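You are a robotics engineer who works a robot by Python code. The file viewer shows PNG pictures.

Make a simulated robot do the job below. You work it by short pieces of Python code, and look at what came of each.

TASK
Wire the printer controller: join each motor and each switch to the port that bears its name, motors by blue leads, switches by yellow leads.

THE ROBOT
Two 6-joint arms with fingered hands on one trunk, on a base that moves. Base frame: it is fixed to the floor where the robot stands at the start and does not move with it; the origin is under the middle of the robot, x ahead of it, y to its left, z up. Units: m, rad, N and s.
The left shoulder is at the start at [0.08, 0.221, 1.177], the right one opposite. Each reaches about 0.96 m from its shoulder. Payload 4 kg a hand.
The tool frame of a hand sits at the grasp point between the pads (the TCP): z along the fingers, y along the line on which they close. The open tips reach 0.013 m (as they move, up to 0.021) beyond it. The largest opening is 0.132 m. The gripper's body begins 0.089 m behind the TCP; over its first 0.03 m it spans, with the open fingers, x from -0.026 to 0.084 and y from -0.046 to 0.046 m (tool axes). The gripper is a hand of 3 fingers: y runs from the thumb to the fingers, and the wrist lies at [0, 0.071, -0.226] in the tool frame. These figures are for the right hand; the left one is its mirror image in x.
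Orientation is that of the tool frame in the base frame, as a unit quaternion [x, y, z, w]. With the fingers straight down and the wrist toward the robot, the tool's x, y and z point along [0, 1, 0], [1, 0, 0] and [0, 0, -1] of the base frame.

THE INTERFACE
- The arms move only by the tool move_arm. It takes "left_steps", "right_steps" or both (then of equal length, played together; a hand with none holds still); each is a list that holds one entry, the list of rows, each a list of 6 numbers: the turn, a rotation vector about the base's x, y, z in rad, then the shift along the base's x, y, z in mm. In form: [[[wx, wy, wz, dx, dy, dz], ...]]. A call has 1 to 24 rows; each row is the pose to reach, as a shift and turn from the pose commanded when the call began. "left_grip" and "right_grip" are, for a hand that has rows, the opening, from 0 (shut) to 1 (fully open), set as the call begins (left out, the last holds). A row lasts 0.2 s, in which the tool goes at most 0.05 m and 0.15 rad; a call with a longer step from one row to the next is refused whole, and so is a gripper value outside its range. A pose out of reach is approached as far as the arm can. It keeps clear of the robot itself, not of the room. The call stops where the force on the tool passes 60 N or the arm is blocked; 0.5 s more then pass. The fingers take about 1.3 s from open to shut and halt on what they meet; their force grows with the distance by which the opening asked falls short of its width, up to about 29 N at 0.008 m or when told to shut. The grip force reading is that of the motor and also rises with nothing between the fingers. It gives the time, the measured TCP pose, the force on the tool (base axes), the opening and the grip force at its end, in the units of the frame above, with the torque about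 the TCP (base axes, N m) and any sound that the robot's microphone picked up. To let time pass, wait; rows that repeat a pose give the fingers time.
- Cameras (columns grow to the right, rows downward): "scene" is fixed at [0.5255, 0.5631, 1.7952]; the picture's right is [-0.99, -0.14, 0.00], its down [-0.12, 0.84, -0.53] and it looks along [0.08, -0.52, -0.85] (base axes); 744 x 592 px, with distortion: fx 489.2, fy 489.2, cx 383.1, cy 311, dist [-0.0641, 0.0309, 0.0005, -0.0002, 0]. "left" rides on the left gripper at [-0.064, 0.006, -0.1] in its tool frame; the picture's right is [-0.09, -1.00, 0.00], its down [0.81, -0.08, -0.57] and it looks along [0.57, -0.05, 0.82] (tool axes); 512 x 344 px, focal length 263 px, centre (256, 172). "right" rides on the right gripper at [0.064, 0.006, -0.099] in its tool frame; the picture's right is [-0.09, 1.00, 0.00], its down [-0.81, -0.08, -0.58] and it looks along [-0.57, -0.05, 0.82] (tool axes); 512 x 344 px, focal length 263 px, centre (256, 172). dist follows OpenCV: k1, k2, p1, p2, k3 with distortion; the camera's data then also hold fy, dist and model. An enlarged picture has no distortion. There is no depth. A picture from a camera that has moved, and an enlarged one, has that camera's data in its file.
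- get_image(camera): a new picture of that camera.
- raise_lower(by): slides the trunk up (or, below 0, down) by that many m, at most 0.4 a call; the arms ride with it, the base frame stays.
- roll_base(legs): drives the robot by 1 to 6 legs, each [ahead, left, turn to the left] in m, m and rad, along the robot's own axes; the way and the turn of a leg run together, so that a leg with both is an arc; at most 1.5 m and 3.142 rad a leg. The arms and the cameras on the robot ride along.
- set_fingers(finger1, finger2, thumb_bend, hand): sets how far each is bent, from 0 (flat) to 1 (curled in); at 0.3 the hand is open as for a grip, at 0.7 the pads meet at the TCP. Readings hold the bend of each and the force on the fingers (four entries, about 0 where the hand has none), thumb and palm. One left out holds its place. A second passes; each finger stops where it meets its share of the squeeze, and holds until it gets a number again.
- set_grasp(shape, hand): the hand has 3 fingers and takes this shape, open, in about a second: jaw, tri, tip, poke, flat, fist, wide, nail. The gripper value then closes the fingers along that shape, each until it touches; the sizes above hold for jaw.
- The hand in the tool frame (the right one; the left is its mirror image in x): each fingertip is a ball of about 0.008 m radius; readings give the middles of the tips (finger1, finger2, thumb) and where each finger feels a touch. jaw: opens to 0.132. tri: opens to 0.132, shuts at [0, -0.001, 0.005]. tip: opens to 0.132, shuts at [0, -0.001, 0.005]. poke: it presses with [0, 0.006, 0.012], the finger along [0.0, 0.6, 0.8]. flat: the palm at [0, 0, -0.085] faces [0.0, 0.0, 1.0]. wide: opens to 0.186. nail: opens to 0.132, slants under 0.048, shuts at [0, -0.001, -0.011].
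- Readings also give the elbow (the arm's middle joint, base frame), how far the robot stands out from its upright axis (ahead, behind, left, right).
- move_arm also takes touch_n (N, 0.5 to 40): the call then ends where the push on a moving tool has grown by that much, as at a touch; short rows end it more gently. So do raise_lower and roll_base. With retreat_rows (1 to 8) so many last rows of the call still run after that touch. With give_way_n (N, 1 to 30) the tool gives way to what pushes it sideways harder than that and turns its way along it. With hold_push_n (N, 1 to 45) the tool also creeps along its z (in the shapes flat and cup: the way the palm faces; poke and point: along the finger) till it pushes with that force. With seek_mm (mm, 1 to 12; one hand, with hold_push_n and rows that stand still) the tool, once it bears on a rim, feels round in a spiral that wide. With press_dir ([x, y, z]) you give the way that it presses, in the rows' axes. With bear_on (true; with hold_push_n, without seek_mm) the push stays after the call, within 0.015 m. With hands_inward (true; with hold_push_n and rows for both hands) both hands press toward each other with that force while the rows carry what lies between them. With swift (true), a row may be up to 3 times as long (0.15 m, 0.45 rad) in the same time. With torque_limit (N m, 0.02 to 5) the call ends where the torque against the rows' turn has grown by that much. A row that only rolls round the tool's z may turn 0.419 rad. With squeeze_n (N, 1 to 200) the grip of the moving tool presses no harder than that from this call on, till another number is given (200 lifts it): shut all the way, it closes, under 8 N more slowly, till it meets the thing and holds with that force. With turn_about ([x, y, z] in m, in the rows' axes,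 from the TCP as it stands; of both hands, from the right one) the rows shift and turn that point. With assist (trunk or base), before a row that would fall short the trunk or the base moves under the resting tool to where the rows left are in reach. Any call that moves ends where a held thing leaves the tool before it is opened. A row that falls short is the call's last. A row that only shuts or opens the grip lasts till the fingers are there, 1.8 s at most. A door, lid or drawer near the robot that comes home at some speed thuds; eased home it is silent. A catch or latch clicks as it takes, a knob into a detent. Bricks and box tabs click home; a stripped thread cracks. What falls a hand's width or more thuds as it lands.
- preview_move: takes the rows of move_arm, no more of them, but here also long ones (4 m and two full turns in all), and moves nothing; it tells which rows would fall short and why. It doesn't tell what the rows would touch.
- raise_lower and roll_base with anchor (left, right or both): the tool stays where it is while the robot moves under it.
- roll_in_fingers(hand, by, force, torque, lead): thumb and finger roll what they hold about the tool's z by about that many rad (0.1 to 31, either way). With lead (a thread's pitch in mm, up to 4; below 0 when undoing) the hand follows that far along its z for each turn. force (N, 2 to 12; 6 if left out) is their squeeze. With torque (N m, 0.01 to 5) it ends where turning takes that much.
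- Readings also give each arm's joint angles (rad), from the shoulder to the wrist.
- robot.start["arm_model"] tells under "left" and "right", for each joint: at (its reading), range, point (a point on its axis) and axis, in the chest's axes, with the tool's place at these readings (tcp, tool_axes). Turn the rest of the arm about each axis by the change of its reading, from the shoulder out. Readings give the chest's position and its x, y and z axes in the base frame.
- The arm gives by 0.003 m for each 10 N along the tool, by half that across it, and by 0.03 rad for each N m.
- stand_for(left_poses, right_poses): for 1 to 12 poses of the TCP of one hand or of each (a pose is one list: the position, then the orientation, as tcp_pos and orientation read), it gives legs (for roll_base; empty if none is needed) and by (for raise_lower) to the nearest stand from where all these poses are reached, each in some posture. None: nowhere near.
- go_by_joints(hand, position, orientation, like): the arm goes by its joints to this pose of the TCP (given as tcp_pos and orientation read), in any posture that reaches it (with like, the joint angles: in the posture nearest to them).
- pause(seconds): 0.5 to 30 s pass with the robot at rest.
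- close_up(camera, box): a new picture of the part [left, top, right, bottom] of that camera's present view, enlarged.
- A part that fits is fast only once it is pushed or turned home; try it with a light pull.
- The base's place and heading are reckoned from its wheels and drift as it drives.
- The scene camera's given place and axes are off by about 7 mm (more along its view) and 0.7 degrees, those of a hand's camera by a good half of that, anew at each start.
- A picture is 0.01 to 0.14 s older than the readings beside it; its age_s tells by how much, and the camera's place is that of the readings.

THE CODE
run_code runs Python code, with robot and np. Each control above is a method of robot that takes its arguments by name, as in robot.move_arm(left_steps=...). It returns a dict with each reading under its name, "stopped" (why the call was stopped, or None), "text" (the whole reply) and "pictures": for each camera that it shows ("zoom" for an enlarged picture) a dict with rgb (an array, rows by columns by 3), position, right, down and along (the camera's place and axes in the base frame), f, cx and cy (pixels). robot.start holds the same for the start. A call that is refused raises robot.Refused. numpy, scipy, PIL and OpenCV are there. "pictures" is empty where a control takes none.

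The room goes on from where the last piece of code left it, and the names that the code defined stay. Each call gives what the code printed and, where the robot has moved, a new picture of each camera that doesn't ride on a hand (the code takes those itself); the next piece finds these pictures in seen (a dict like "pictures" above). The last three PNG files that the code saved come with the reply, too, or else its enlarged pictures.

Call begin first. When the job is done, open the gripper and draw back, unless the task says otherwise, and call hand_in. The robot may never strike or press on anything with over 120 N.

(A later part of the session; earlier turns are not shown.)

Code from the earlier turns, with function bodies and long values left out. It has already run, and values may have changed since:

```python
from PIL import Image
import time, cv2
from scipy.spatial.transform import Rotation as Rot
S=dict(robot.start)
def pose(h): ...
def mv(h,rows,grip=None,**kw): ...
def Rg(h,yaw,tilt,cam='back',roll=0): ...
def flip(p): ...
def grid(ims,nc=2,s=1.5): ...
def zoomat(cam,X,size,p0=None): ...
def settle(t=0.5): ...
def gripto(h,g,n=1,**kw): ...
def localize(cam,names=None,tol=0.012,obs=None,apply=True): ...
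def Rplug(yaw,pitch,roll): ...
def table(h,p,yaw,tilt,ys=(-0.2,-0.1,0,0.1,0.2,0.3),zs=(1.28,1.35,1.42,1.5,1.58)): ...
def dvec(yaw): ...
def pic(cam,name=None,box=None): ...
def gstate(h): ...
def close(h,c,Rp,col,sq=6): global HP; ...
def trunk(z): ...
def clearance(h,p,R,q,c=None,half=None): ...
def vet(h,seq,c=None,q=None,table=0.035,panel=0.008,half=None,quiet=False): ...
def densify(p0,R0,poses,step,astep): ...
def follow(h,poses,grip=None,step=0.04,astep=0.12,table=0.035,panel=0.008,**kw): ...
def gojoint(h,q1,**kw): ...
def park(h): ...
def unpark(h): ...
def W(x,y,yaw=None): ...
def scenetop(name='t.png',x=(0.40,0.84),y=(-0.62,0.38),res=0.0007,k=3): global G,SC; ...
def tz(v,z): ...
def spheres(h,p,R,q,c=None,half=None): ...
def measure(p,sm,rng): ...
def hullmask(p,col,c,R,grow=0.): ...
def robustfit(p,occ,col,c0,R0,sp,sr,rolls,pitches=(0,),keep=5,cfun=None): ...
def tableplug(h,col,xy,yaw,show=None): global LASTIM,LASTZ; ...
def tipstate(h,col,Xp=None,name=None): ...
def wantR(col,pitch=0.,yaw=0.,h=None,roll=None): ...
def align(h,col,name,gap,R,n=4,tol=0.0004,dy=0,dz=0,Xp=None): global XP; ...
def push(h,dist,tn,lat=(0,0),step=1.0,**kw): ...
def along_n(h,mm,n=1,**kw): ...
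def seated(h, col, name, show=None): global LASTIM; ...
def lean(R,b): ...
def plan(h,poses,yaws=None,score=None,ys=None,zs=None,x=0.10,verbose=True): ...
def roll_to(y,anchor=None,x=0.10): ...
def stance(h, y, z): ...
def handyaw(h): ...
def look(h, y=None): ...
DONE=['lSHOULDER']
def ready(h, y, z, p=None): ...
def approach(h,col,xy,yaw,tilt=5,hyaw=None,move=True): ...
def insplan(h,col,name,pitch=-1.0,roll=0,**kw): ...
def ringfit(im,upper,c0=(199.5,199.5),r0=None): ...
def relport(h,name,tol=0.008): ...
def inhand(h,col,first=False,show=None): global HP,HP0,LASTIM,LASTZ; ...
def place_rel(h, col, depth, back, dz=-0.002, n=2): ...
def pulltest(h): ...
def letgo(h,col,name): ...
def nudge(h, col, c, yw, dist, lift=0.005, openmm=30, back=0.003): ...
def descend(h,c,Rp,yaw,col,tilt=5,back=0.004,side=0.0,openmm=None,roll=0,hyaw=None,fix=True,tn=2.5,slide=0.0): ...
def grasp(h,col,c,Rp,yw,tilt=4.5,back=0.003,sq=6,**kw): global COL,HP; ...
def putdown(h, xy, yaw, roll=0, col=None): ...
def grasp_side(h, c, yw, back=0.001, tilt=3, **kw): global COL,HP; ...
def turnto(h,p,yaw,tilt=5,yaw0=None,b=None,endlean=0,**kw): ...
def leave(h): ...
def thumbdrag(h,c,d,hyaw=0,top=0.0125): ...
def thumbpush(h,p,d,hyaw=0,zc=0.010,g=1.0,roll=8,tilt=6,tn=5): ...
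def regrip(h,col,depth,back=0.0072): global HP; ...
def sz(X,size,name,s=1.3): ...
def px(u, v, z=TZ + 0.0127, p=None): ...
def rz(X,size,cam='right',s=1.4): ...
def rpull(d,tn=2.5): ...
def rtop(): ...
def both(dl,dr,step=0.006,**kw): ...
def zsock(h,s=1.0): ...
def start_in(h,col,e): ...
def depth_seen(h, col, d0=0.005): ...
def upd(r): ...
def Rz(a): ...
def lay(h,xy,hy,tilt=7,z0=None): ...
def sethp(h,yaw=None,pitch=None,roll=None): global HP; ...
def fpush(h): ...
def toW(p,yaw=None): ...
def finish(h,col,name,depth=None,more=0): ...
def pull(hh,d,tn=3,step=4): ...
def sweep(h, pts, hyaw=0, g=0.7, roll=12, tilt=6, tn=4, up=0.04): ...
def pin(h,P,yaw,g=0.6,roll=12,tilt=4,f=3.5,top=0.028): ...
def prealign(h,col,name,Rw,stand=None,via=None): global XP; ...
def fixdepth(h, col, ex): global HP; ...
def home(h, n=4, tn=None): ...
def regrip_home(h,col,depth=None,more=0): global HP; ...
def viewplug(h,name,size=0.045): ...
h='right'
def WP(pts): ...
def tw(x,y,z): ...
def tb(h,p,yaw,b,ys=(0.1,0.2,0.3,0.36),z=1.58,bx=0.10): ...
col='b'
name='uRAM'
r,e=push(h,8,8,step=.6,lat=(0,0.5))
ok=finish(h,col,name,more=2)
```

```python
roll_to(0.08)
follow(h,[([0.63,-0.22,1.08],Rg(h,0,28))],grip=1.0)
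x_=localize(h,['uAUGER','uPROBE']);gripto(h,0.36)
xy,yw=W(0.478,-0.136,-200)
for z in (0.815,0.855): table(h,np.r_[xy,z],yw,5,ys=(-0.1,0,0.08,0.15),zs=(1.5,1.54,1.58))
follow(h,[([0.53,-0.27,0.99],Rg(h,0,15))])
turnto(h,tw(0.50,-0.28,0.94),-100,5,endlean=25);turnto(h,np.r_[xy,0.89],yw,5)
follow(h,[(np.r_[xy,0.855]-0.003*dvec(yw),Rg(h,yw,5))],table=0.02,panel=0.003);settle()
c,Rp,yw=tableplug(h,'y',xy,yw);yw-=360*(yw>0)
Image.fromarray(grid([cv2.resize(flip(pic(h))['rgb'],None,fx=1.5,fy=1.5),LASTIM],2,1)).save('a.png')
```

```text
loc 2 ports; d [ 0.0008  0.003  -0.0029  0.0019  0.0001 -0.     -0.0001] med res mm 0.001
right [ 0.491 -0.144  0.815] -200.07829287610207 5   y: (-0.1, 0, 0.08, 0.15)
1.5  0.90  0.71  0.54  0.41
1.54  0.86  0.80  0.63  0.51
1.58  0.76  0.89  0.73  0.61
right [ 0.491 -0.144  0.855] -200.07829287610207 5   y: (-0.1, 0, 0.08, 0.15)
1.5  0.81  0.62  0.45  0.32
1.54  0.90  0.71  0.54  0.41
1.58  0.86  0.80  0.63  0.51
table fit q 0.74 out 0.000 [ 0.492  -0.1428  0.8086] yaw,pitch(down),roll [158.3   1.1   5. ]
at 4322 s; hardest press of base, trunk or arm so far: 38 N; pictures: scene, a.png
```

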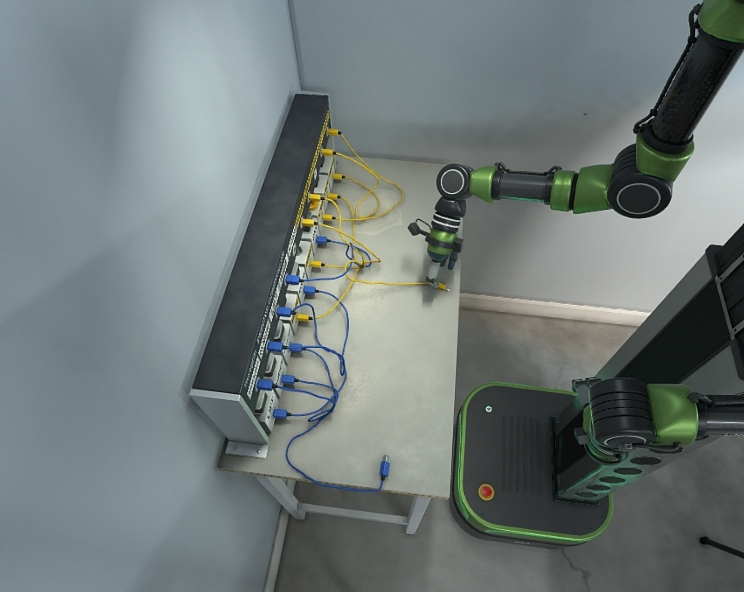

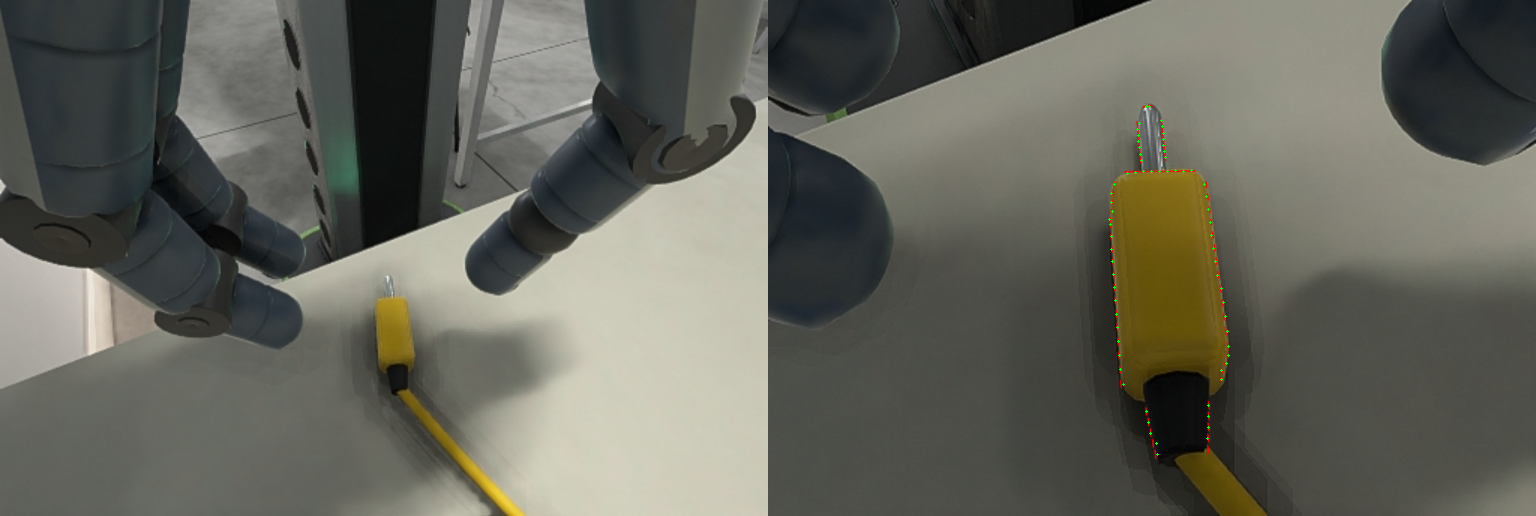

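```python
col='y'
r=upd(robot.raise_lower(by=-0.02,anchor=h));settle()
grasp(h,'y',c,Rplug(np.radians(yw),0,0),yw,back=0.003,tilt=4.5)
gripto(h,0.0,squeeze_n=10);stance(h,0.08,1.58)
kw=dict(table=0.012,step=0.007,astep=0.07,touch_n=3.5)
turnto(h,tw(0.49,-0.20,0.865),-160,5,**kw)
turnto(h,tw(0.55,-0.26,0.89),-100,5,endlean=15,**kw);settle();print(S[h+'_mean force'])
turnto(h,tw(0.61,-0.28,0.96),-35,5,endlean=10,**kw);settle();print(S[h+'_mean force'])
turnto(h,tw(0.68,-0.295,1.0),0,7,**kw);settle();print(S[h+'_mean force'])
follow(h,[(tw(0.73,-0.302,0.992),Rg(h,0,6))],step=0.004,touch_n=3.5);settle();print(S[h+'_mean force']);gstate(h)
inhand(h,col,show='c.png')
_=sz([0.68,-0.18,0.88],0.35,'b.png')
```

```text
down: err [-0.7  0.3] z-TZ 14.1 F [-0.06, -0.25, 0.13] [0.4, 0.0, 0.1, 0.0, 0.0, 0.0] touched
t 4336.6 w 0.009 ff [3.2, 2.9, 0.0, 0.0, 6.4, 0.0] tips [[0.0115, 0.0138, 0.0057], [-0.0121, 0.0126, 0.0047], [0.0001, -0.0133, 0.0036]] touch [[0.0097, 0.0071, 0.0056], [-0.0109, 0.0073, 0.0056], [0.0001, -0.0064, 0.004]]
q 0.66 out 0.000 in hand: fwd,left,up [ 2.9 -0.2 -8.1] yaw -0.9 pitch(down) 5.0 roll 4.7
[0.18, 0.55, -0.1]
[0.25, -0.06, -0.18]
[-0.45, 0.3, -0.07]
[-0.22, 0.04, -0.34]
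t 4361.4 w 0.0081 ff [4.3, 2.6, 0.1, 0.0, 6.5, 0.1] tips [[0.0128, 0.0119, 0.0051], [-0.0119, 0.0124, 0.0053], [0.0001, -0.0133, 0.0036]] touch [[0.0081, 0.0083, 0.0052], [-0.0111, 0.0053, 0.0051], [-0.0005, -0.006, 0.004]]
q 0.67 out 0.094 in hand: fwd,left,up [ 3.9 -0.7 -8. ] yaw -4.4 pitch(down) 2.4 roll -6.2
at 4362 s; hardest press of base, trunk or arm so far: 38 N; pictures: scene, a.png, c.png, b.png
```

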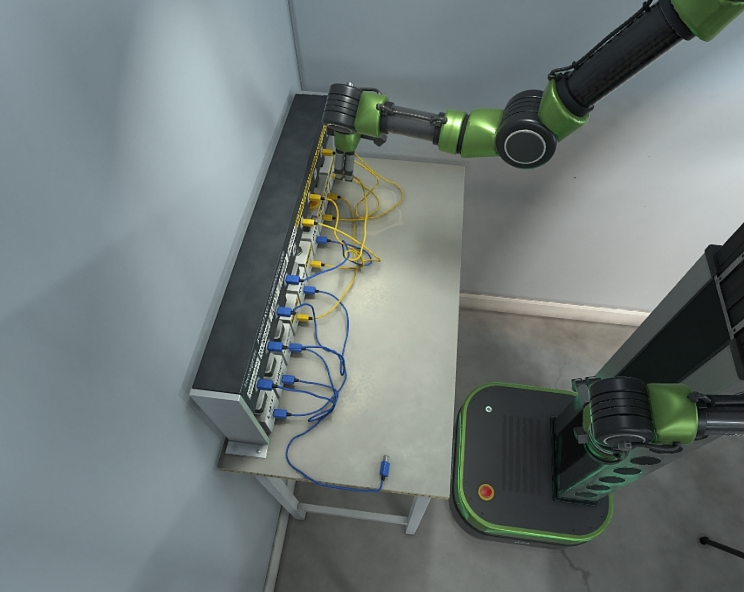

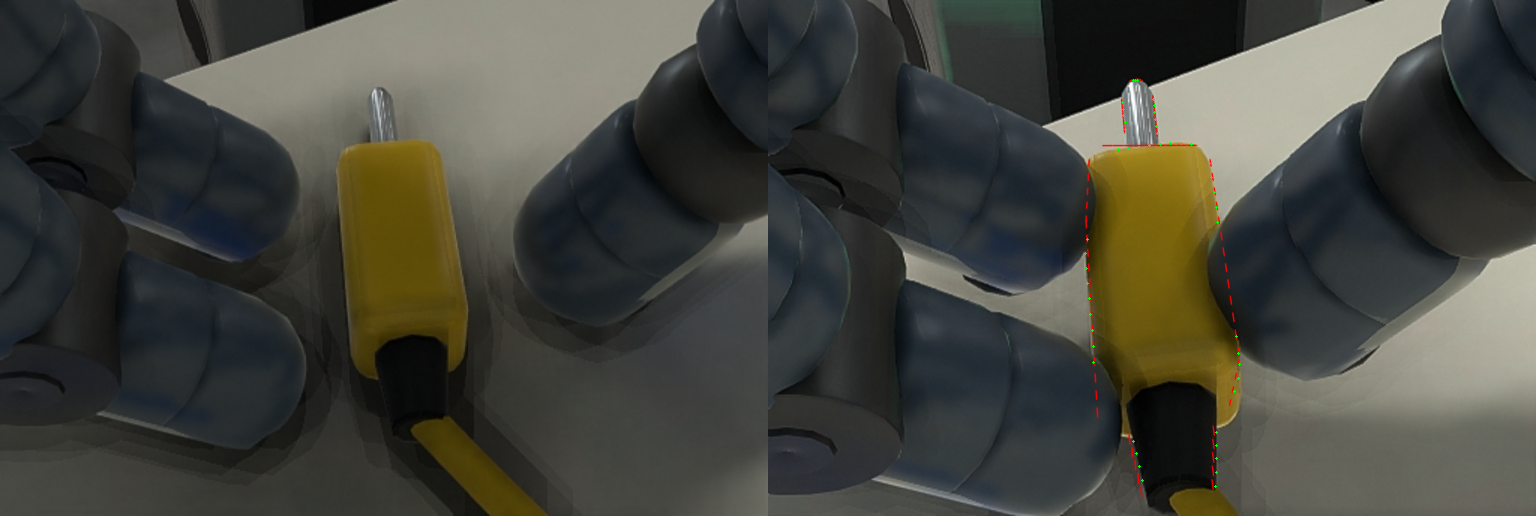

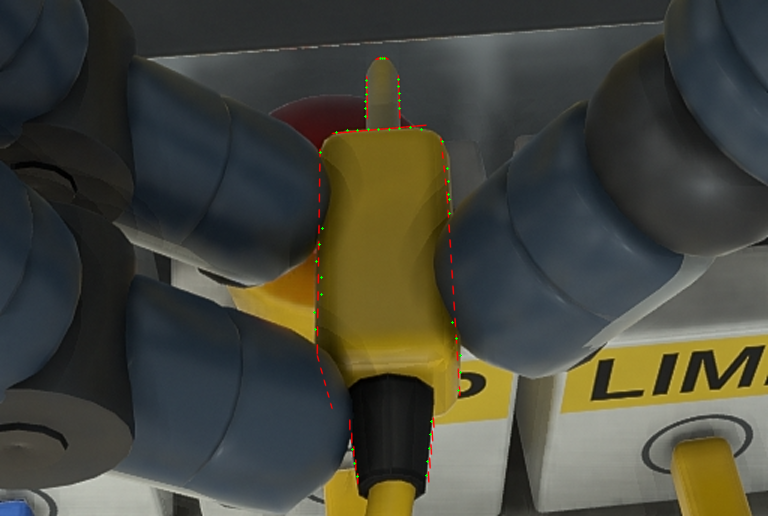

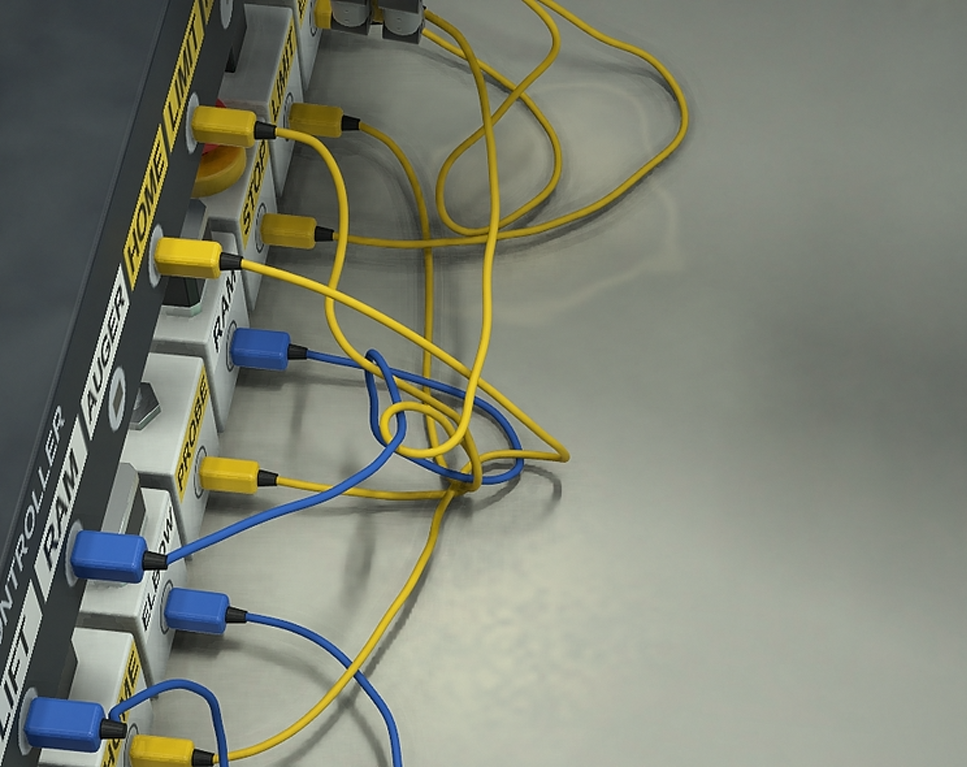

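```python
name='uPROBE';Rw,y,z=insplan(h,col,name,pitch=1.8,roll=0)
e,Rw=prealign(h,col,name,Rw,stand=(y,z),via=[(0.045,0,0.003),(0.03,0,0)])
print(S[h+'_mean force'],np.degrees(Rot.from_matrix(pose(h)[1]@Rg(h,0,0).T).as_euler('ZYX')))
Image.fromarray(grid([cv2.resize(flip(pic(h))['rgb'],None,fx=1.5,fy=1.5),zsock(h,1.5)],2,1)).save('a.png')
```

```text
stance y 0.08 z 1.54 margin 0.51 [ 0.16  0.67  0.    0.82 -0.69 -1.29 -1.68]
{'e': np.float64(0.0001), 'm': np.float64(0.52), 'wrist': np.float64(0.005), 'wz': np.float64(1.21), 'palm': np.float64(0.0051), 'q': array([ 0.16,  0.67,  0.  ,  0.82, -0.69, -1.3 , -1.68])}
loc 1 ports; d [ 0.0017  0.001   0.0003  0.0001  0.     -0.      0.    ] med res mm 0.0
q 0.70 out 0.046 in hand: fwd,left,up [ 4.  -0.7 -7.9] yaw -5.1 pitch(down) 2.0 roll -6.0
q 0.72 out 0.023 in hand: fwd,left,up [ 4.2 -0.7 -8. ] yaw -5.1 pitch(down) 2.2 roll -7.9
  seen [-0.8  0.8 -0.1] tip rel [-14.5  -2.   -0.5] ypr [-0.3 -1.4 -8.2]
  seen [-0.2  1.9  0.5] tip rel [-10.5   0.4  -1. ] ypr [ 0.3 -1.7 -6.4]
q 0.73 out 0.090 in hand: fwd,left,up [ 3.9 -0.7 -8.1] yaw -5.2 pitch(down) 1.4 roll -10.2
  seen [-0.2  1.9  0.5] tip rel [-10.8   0.3  -0.7] ypr [ 0.2 -2.5 -8.8]
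  seen [-0.4  0.7 -0.3] tip rel [-11.1   0.1   0.3] ypr [-0.1 -2.1 -6.1]
[0.05, 0.29, -0.29] [ 6.0592 -4.0049  4.0386]
at 4371 s; hardest press of base, trunk or arm so far: 38 N; pictures: scene, a.png
```

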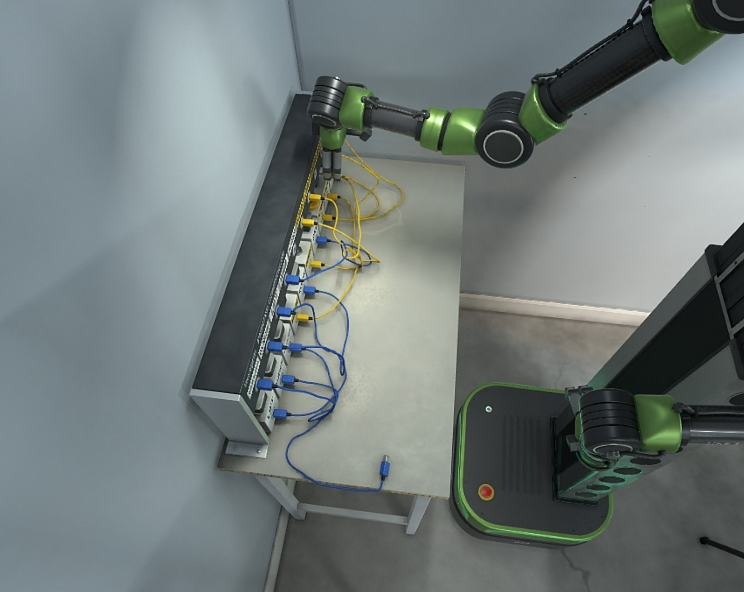

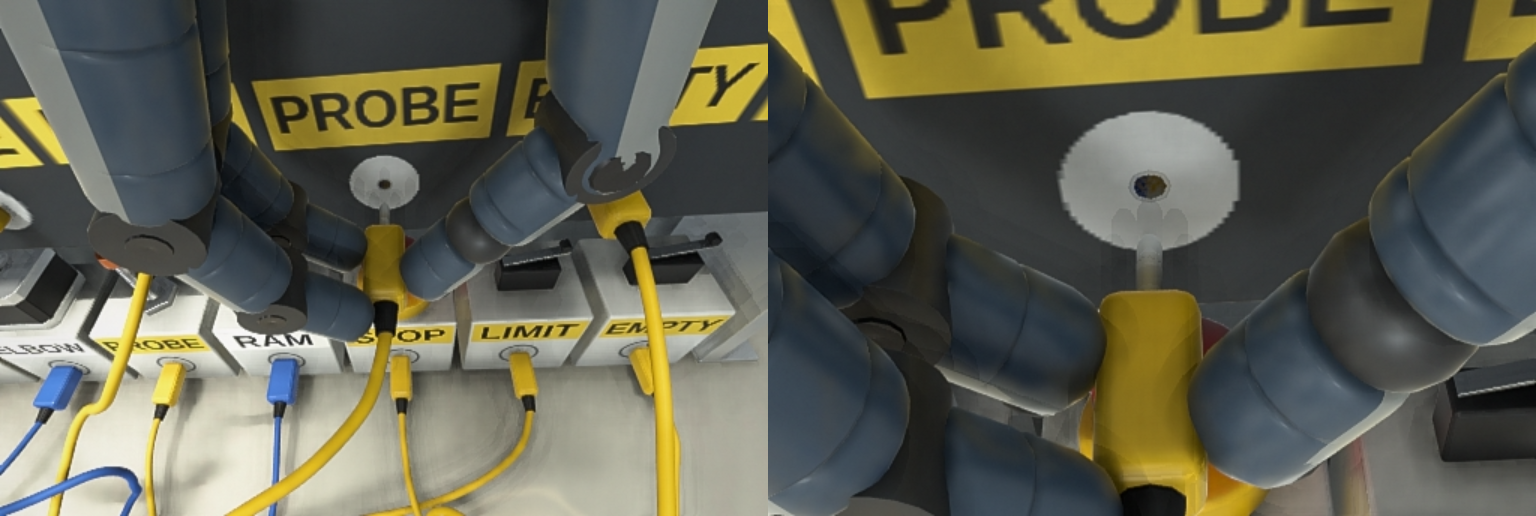

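```python
e=start_in(h,col,e)
print(e,depth_seen(h,col))
Image.fromarray(zsock(h,1.5)).save('a.png')
```

```text
push stop [] tip [ 3.6 -0.4  1.6] F [-1.48, 0.11, -0.04] ff [5.2, 2.9, 0.0, 0.1, 6.8, 0.1] w 0.007 touch [[0.0077, 0.0081, 0.0055], [-0.0108, 0.0059, 0.0048], [-0.0008, -0.0066, 0.0051]]
push full [] tip [8.9 0.9 0.9] F [-8.61, 0.77, 0.82] ff [8.3, 4.1, 0.0, 0.1, 9.3, 0.0] w 0.0084 touch [[0.0093, 0.0081, 0.005], [-0.0105, 0.0063, 0.0052], [-0.0011, -0.0057, 0.0038]]
[0.0089 0.0009 0.0009] (np.int64(6), 0.0085)
at 4380 s; hardest press of base, trunk or arm so far: 38 N; pictures: scene, a.png
```

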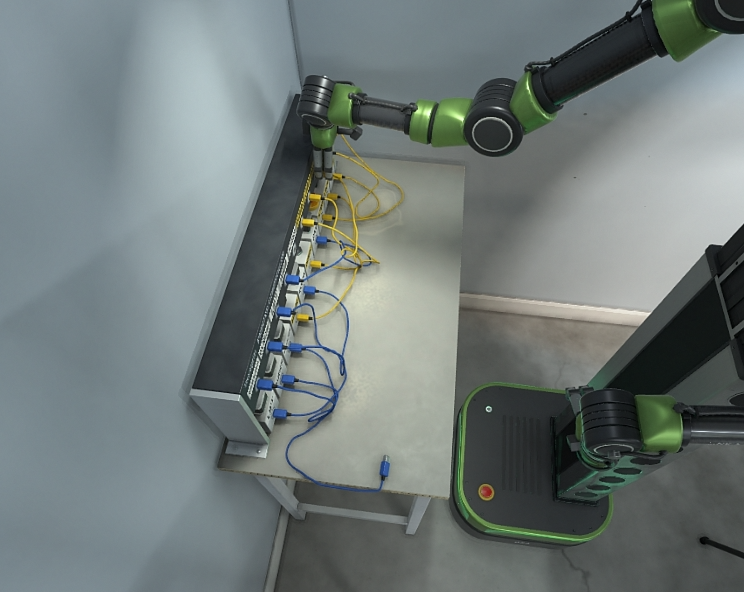

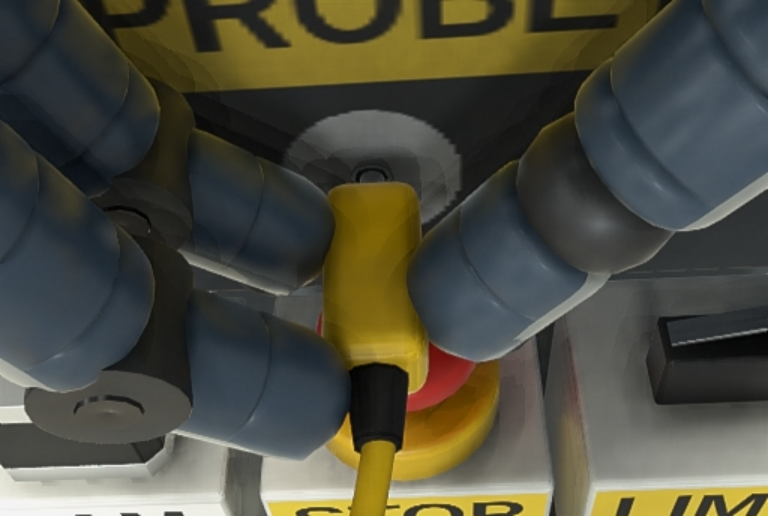

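```python
ok=finish(h,col,name,more=3);print(ok,DONE)
if ok:
    follow(h,[([0.70,-0.30,1.10],Rg(h,0,20)),([0.58,-0.25,1.08],Rg(h,0,22))],table=0.02,panel=0.0);park(h)
    scenetop('top.png',x=(0.40,0.84),y=(-0.30,0.42),res=0.0005)
    _=sz([0.70,0.17,0.85],0.22,'b.png',1.5)
```

```text
depth after opening 6 0.0085
t 4388.7 w 0.0082 ff [7.7, 9.1, 0.0, 0.0, 18.7, 0.1] tips [[0.0116, 0.011, 0.0046], [-0.0119, 0.0114, 0.0045], [0.0004, -0.0105, 0.0029]] touch [[0.0112, 0.0068, 0.0037], [-0.0113, 0.0076, 0.0055], [-0.0004, -0.0046, 0.0044]]
  SOUND (4393.5, 'heard: snap')
push full ['heard: snap'] tip [14.4 -1.2 -2.5] F [-13.71, 0.04, 0.18] ff [9.3, 10.2, 0.1, 0.1, 19.3, 0.1] w 0.0089 touch [[0.011, 0.0058, 0.0037], [-0.0109, 0.0069, 0.004], [-0.001, -0.0056, 0.0021]]
snap True (np.int64(6), 0.0135)
pull [-11.4, -5.6, -3.4, -1.0, 2.2]
True ['lSHOULDER', 'lEMPTY', 'lAUGER', 'lLIFT', 'uLIFT', 'uSHOULDER', 'uELBOW', 'lELBOW', 'lHOME', 'lPROBE', 'lLIMIT', 'uEMPTY', 'lSTOP', 'uSTOP', 'lRAM', 'uLIMIT', 'uHOME', 'uRAM', 'uPROBE']
at 4413 s; hardest press of base, trunk or arm so far: 38 N; pictures: scene, a.png, top.png, b.png
```

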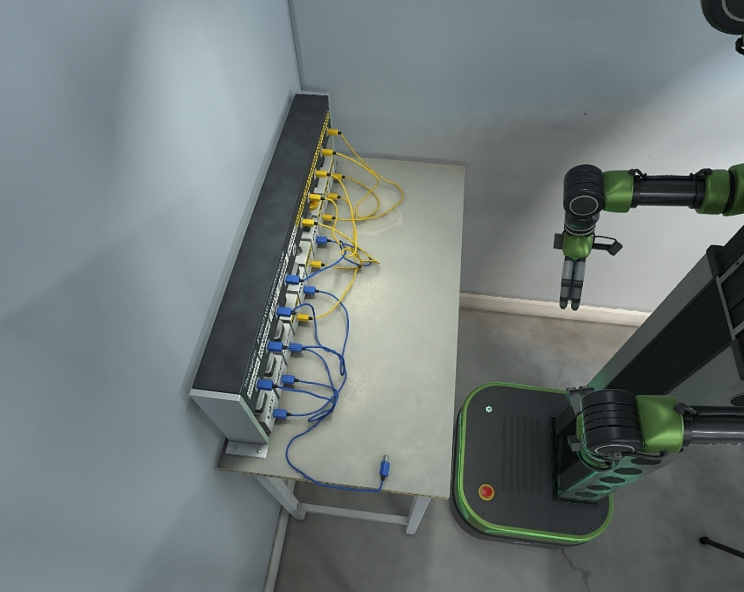

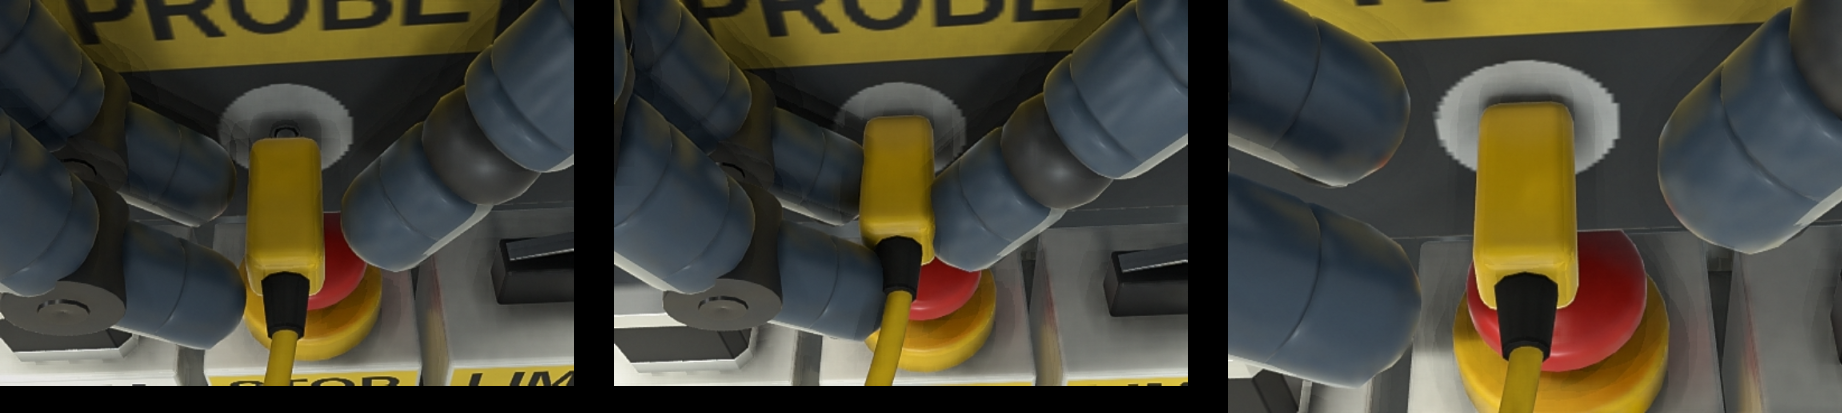

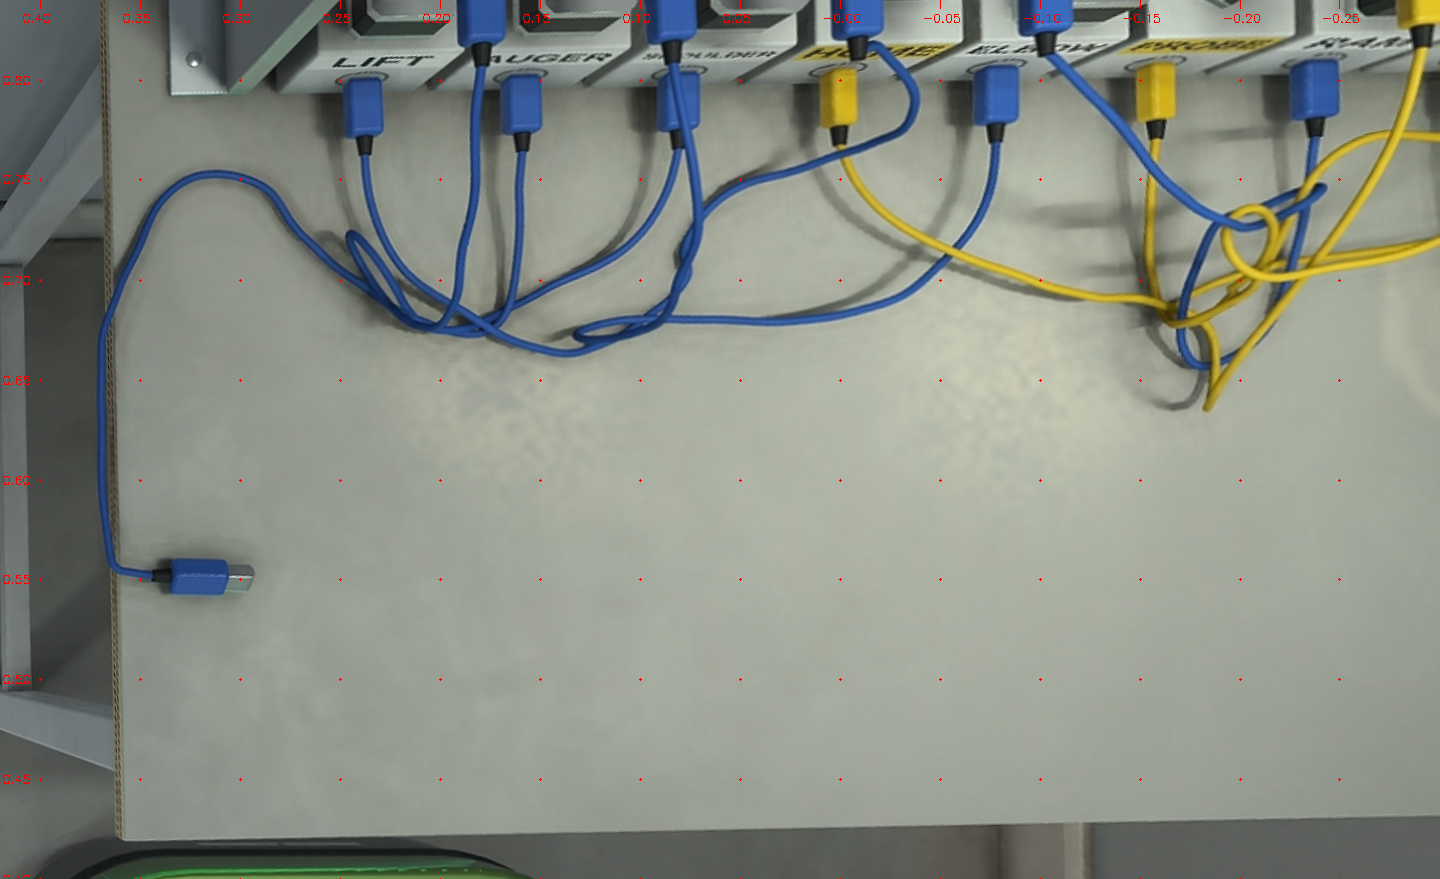

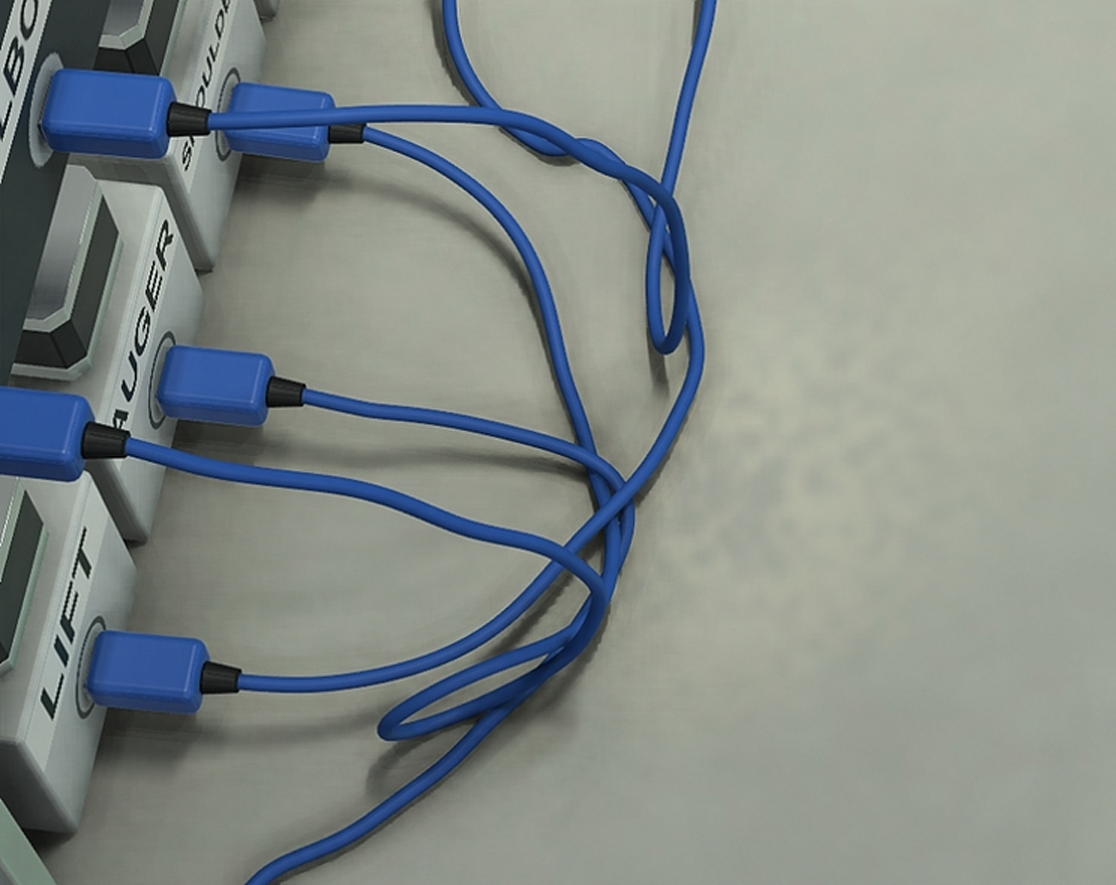

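```python
xy,yw=W(0.552,0.318,-92)
for z in (0.815,0.855,0.90): table('left',np.r_[xy,z],yw,5,ys=(0,0.1,0.2,0.28,0.37),zs=(1.42,1.5,1.54,1.58))
for z in (0.815,0.855): table('right',np.r_[xy,z],yw,5,ys=(0.1,0.2,0.3,0.4),zs=(1.54,1.58))
table('left',np.r_[0.79,-0.075,0.985],0,6,ys=(-0.21,-0.1,0,0.1),zs=(1.5,1.54,1.58))
table('right',np.r_[0.79,-0.075,0.985],0,6,ys=(0,0.1,0.2,0.3),zs=(1.5,1.54,1.58))
```

```text
left [0.565 0.31  0.815] -92.07829287610207 5   y: (0, 0.1, 0.2, 0.28, 0.37)
1.42    -     -   0.15  0.41  0.63
1.5    -     -   0.19  0.49  0.69
1.54    -     -   0.21  0.52  0.57
1.58    -     -   0.25  0.39  0.44
left [0.565 0.31  0.855] -92.07829287610207 5   y: (0, 0.1, 0.2, 0.28, 0.37)
1.42    -     -   0.14  0.37  0.58
1.5    -     -   0.17  0.44  0.68
1.54    -     -   0.19  0.49  0.69
1.58    -     -   0.21  0.52  0.57
left [0.565 0.31  0.9  ] -92.07829287610207 5   y: (0, 0.1, 0.2, 0.28, 0.37)
1.42    -     -   0.13  0.34  0.53
1.5    -     -   0.15  0.40  0.62
1.54    -     -   0.17  0.44  0.67
1.58    -     -   0.19  0.49  0.70
right [0.565 0.31  0.815] -92.07829287610207 5   y: (0.1, 0.2, 0.3, 0.4)
1.54    -     -     -   0.17
1.58    -     -     -     - 
right [0.565 0.31  0.855] -92.07829287610207 5   y: (0.1, 0.2, 0.3, 0.4)
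1.54    -     -   0.13  0.00
1.58    -     -     -   0.17
left [ 0.79  -0.075  0.985] 0 6   y: (-0.21, -0.1, 0, 0.1)
1.5  0.32  0.27    -     - 
1.54  0.43    -     -     - 
1.58  0.18    -     -     - 
right [ 0.79  -0.075  0.985] 0 6   y: (0, 0.1, 0.2, 0.3)
1.5  0.31  0.34  0.43  0.54
1.54  0.25  0.44  0.52  0.58
1.58    -   0.31  0.43  0.37
at 4413 s; hardest press of base, trunk or arm so far: 38 N; pictures: none, as the robot has not moved
```

```python
h='left';col='b'
unpark(h)
follow(h,[([0.58,0.25,1.03],Rg(h,0,22))],grip=0.36)
roll_to(0.28,h)
xy,yw=W(0.552,0.318,-92)
turnto(h,np.r_[xy,0.93],yw,5);trunk(1.52)
follow(h,[(np.r_[xy,0.857]-0.003*dvec(yw),Rg(h,yw,5))],table=0.02,panel=0.003);settle()
c,Rp,yw=tableplug(h,'b',xy,yw)
Image.fromarray(grid([cv2.resize(flip(pic(h))['rgb'],None,fx=1.5,fy=1.5),LASTIM],2,1)).save('a.png')
```

```text
table fit q 0.76 out 0.000 [0.5658 0.3163 0.8108] yaw,pitch(down),roll [-91.8  -1.2  54.7]
at 4430 s; hardest press of base, trunk or arm so far: 38 N; pictures: scene, a.png
```

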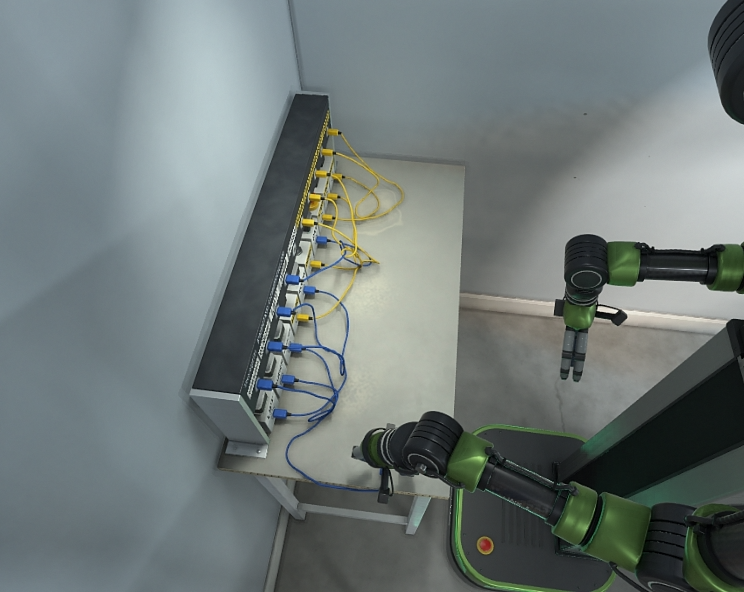

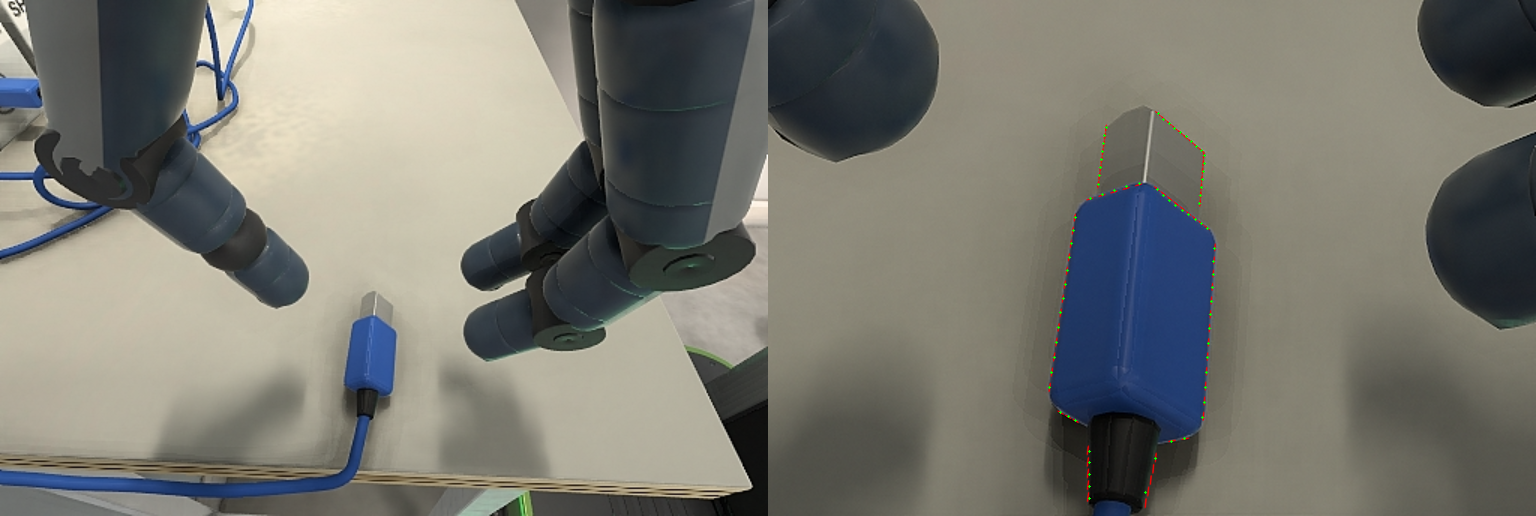

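```python
gripto(h,27/132);descend(h,c,None,yw,'b',tilt=3,back=0.001,openmm=27)
a=flip(zoomat(h,c,0.06))['rgb']
gripto(h,0.0,squeeze_n=6);settle();tp,tR=pose(h);cl=tR.T@(c-tp);cl[1]=0;HP=(cl,tR.T@Rplug(np.radians(yw),0,0));COL='b'
b=flip(zoomat(h,c,0.06))['rgb']
mv(h,[[0,0,0,0,0,3*k] for k in range(1,5)]);settle();gstate(h)
Image.fromarray(grid([a,b,flip(zoomat(h,c+[0,0,0.012],0.06))['rgb']],3,1.1)).save('a.png')
```

```text
down: err [-0.1 -0.9] z-TZ 12.8 F [0.09, -0.15, 0.08] [0.0, 0.0, 0.0, 0.0, 0.1, 0.0] touched
t 4442.0 w 0.0109 ff [2.5, 2.9, 0.0, 0.0, 5.3, 0.0] tips [[-0.0116, 0.0157, 0.0059], [0.0127, 0.0126, 0.0061], [-0.0005, -0.0123, 0.0028]] touch [[-0.0109, 0.0092, 0.0045], [0.0107, 0.0066, 0.0055], [0.0006, -0.0052, 0.0028]]
at 4442 s; hardest press of base, trunk or arm so far: 38 N; pictures: scene, a.png
```

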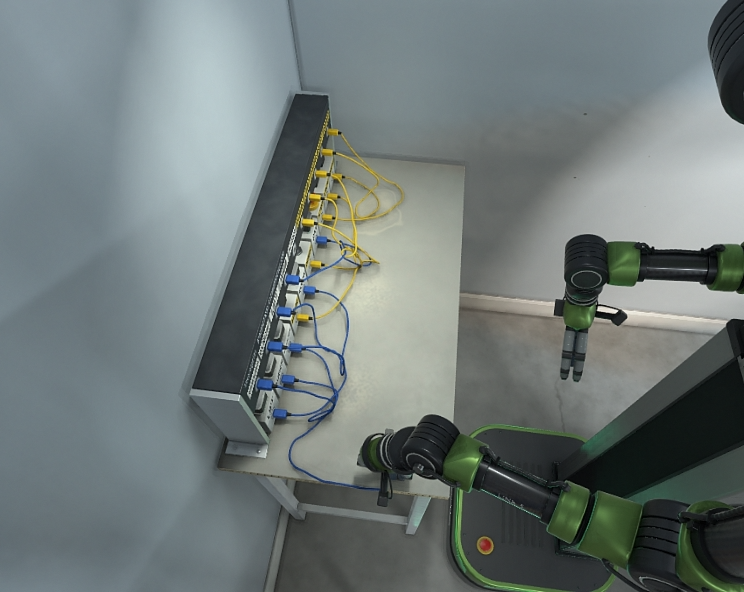

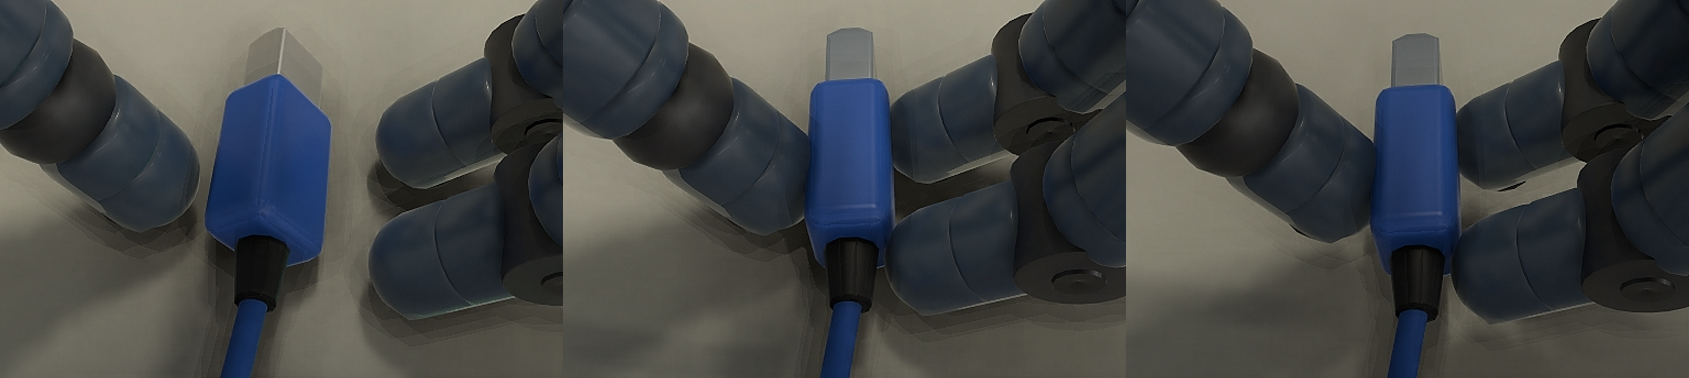

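```python
gripto(h,0.0,squeeze_n=10)
kw=dict(table=0.008,step=0.008,astep=0.07,touch_n=3.5)
turnto(h,tw(0.53,0.20,0.84),-92,3,**kw);settle();print(S[h+'_mean force'])
stance(h,0.18,1.52)
turnto(h,tw(0.51,0.0,0.84),-105,3,**kw);settle();print(S[h+'_mean force'])
stance(h,0.08,1.52)
turnto(h,tw(0.51,-0.12,0.84),-112,3,**kw);settle();print(S[h+'_mean force']);gstate(h)
_=sz([0.62,0.08,0.83],0.5,'b.png')
```

```text
[0.07, -0.05, 0.13]
[0.02, 0.07, 0.06]
[0.17, -0.23, -0.29]
t 4471.4 w 0.0113 ff [4.6, 4.4, 0.1, 0.0, 8.9, 0.0] tips [[-0.0117, 0.013, 0.0043], [0.0126, 0.0105, 0.0054], [-0.0002, -0.0127, 0.0039]] touch [[-0.0106, 0.0066, 0.0051], [0.0106, 0.0061, 0.0058], [0.0009, -0.0076, 0.003]]
at 4471 s; hardest press of base, trunk or arm so far: 38 N; pictures: scene, b.png
```

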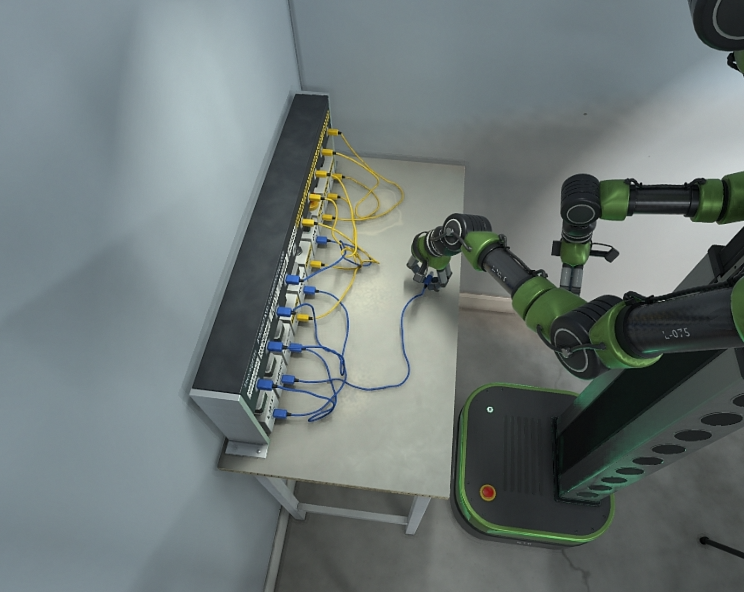

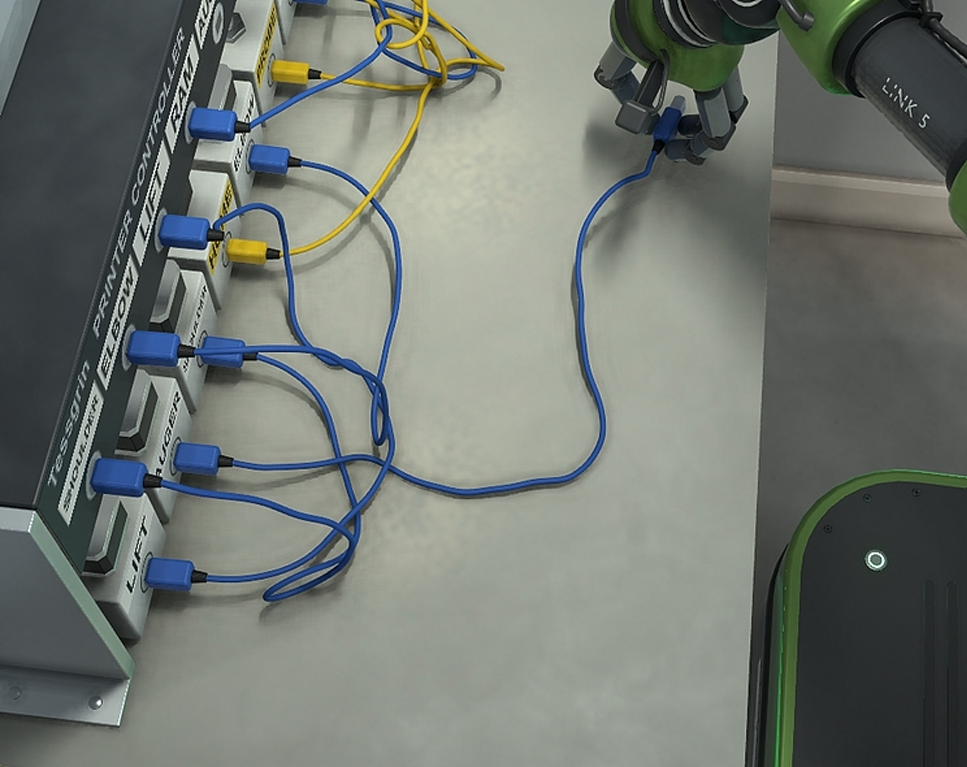

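```python
stance(h,0.0,1.52)
turnto(h,tw(0.505,-0.18,0.83),-113,3,**kw);settle();print(S[h+'_mean force'])
d=dvec(-113)
for i in range(8):
    r=mv(h,[[0,0,0]+list(d*2.5*k) for k in range(1,5)],touch_n=3);settle();f=-np.array(S[h+'_mean force'])@d;print(round(f,2),pose(h)[0])
    if f>1.3 or r['stopped']:break
_=sz([0.60,-0.02,0.83],0.55,'b.png');Image.fromarray(cv2.resize(flip(pic(h))['rgb'],None,fx=1.5,fy=1.5)).save('a.png')
```

```text
[0.12, 0.15, -0.38]
0.06 [ 0.5142 -0.1965  0.831 ]
-0.0 [ 0.509  -0.2047  0.83  ]
-0.24 [ 0.5046 -0.2146  0.8293]
0.08 [ 0.5016 -0.223   0.8302]
-0.04 [ 0.4976 -0.2326  0.8308]
0.12 [ 0.4937 -0.2425  0.831 ]
0.71 [ 0.4882 -0.2528  0.8302]
0.75 [ 0.486  -0.2604  0.8309]
at 4493 s; hardest press of base, trunk or arm so far: 38 N; pictures: scene, b.png, a.png
```

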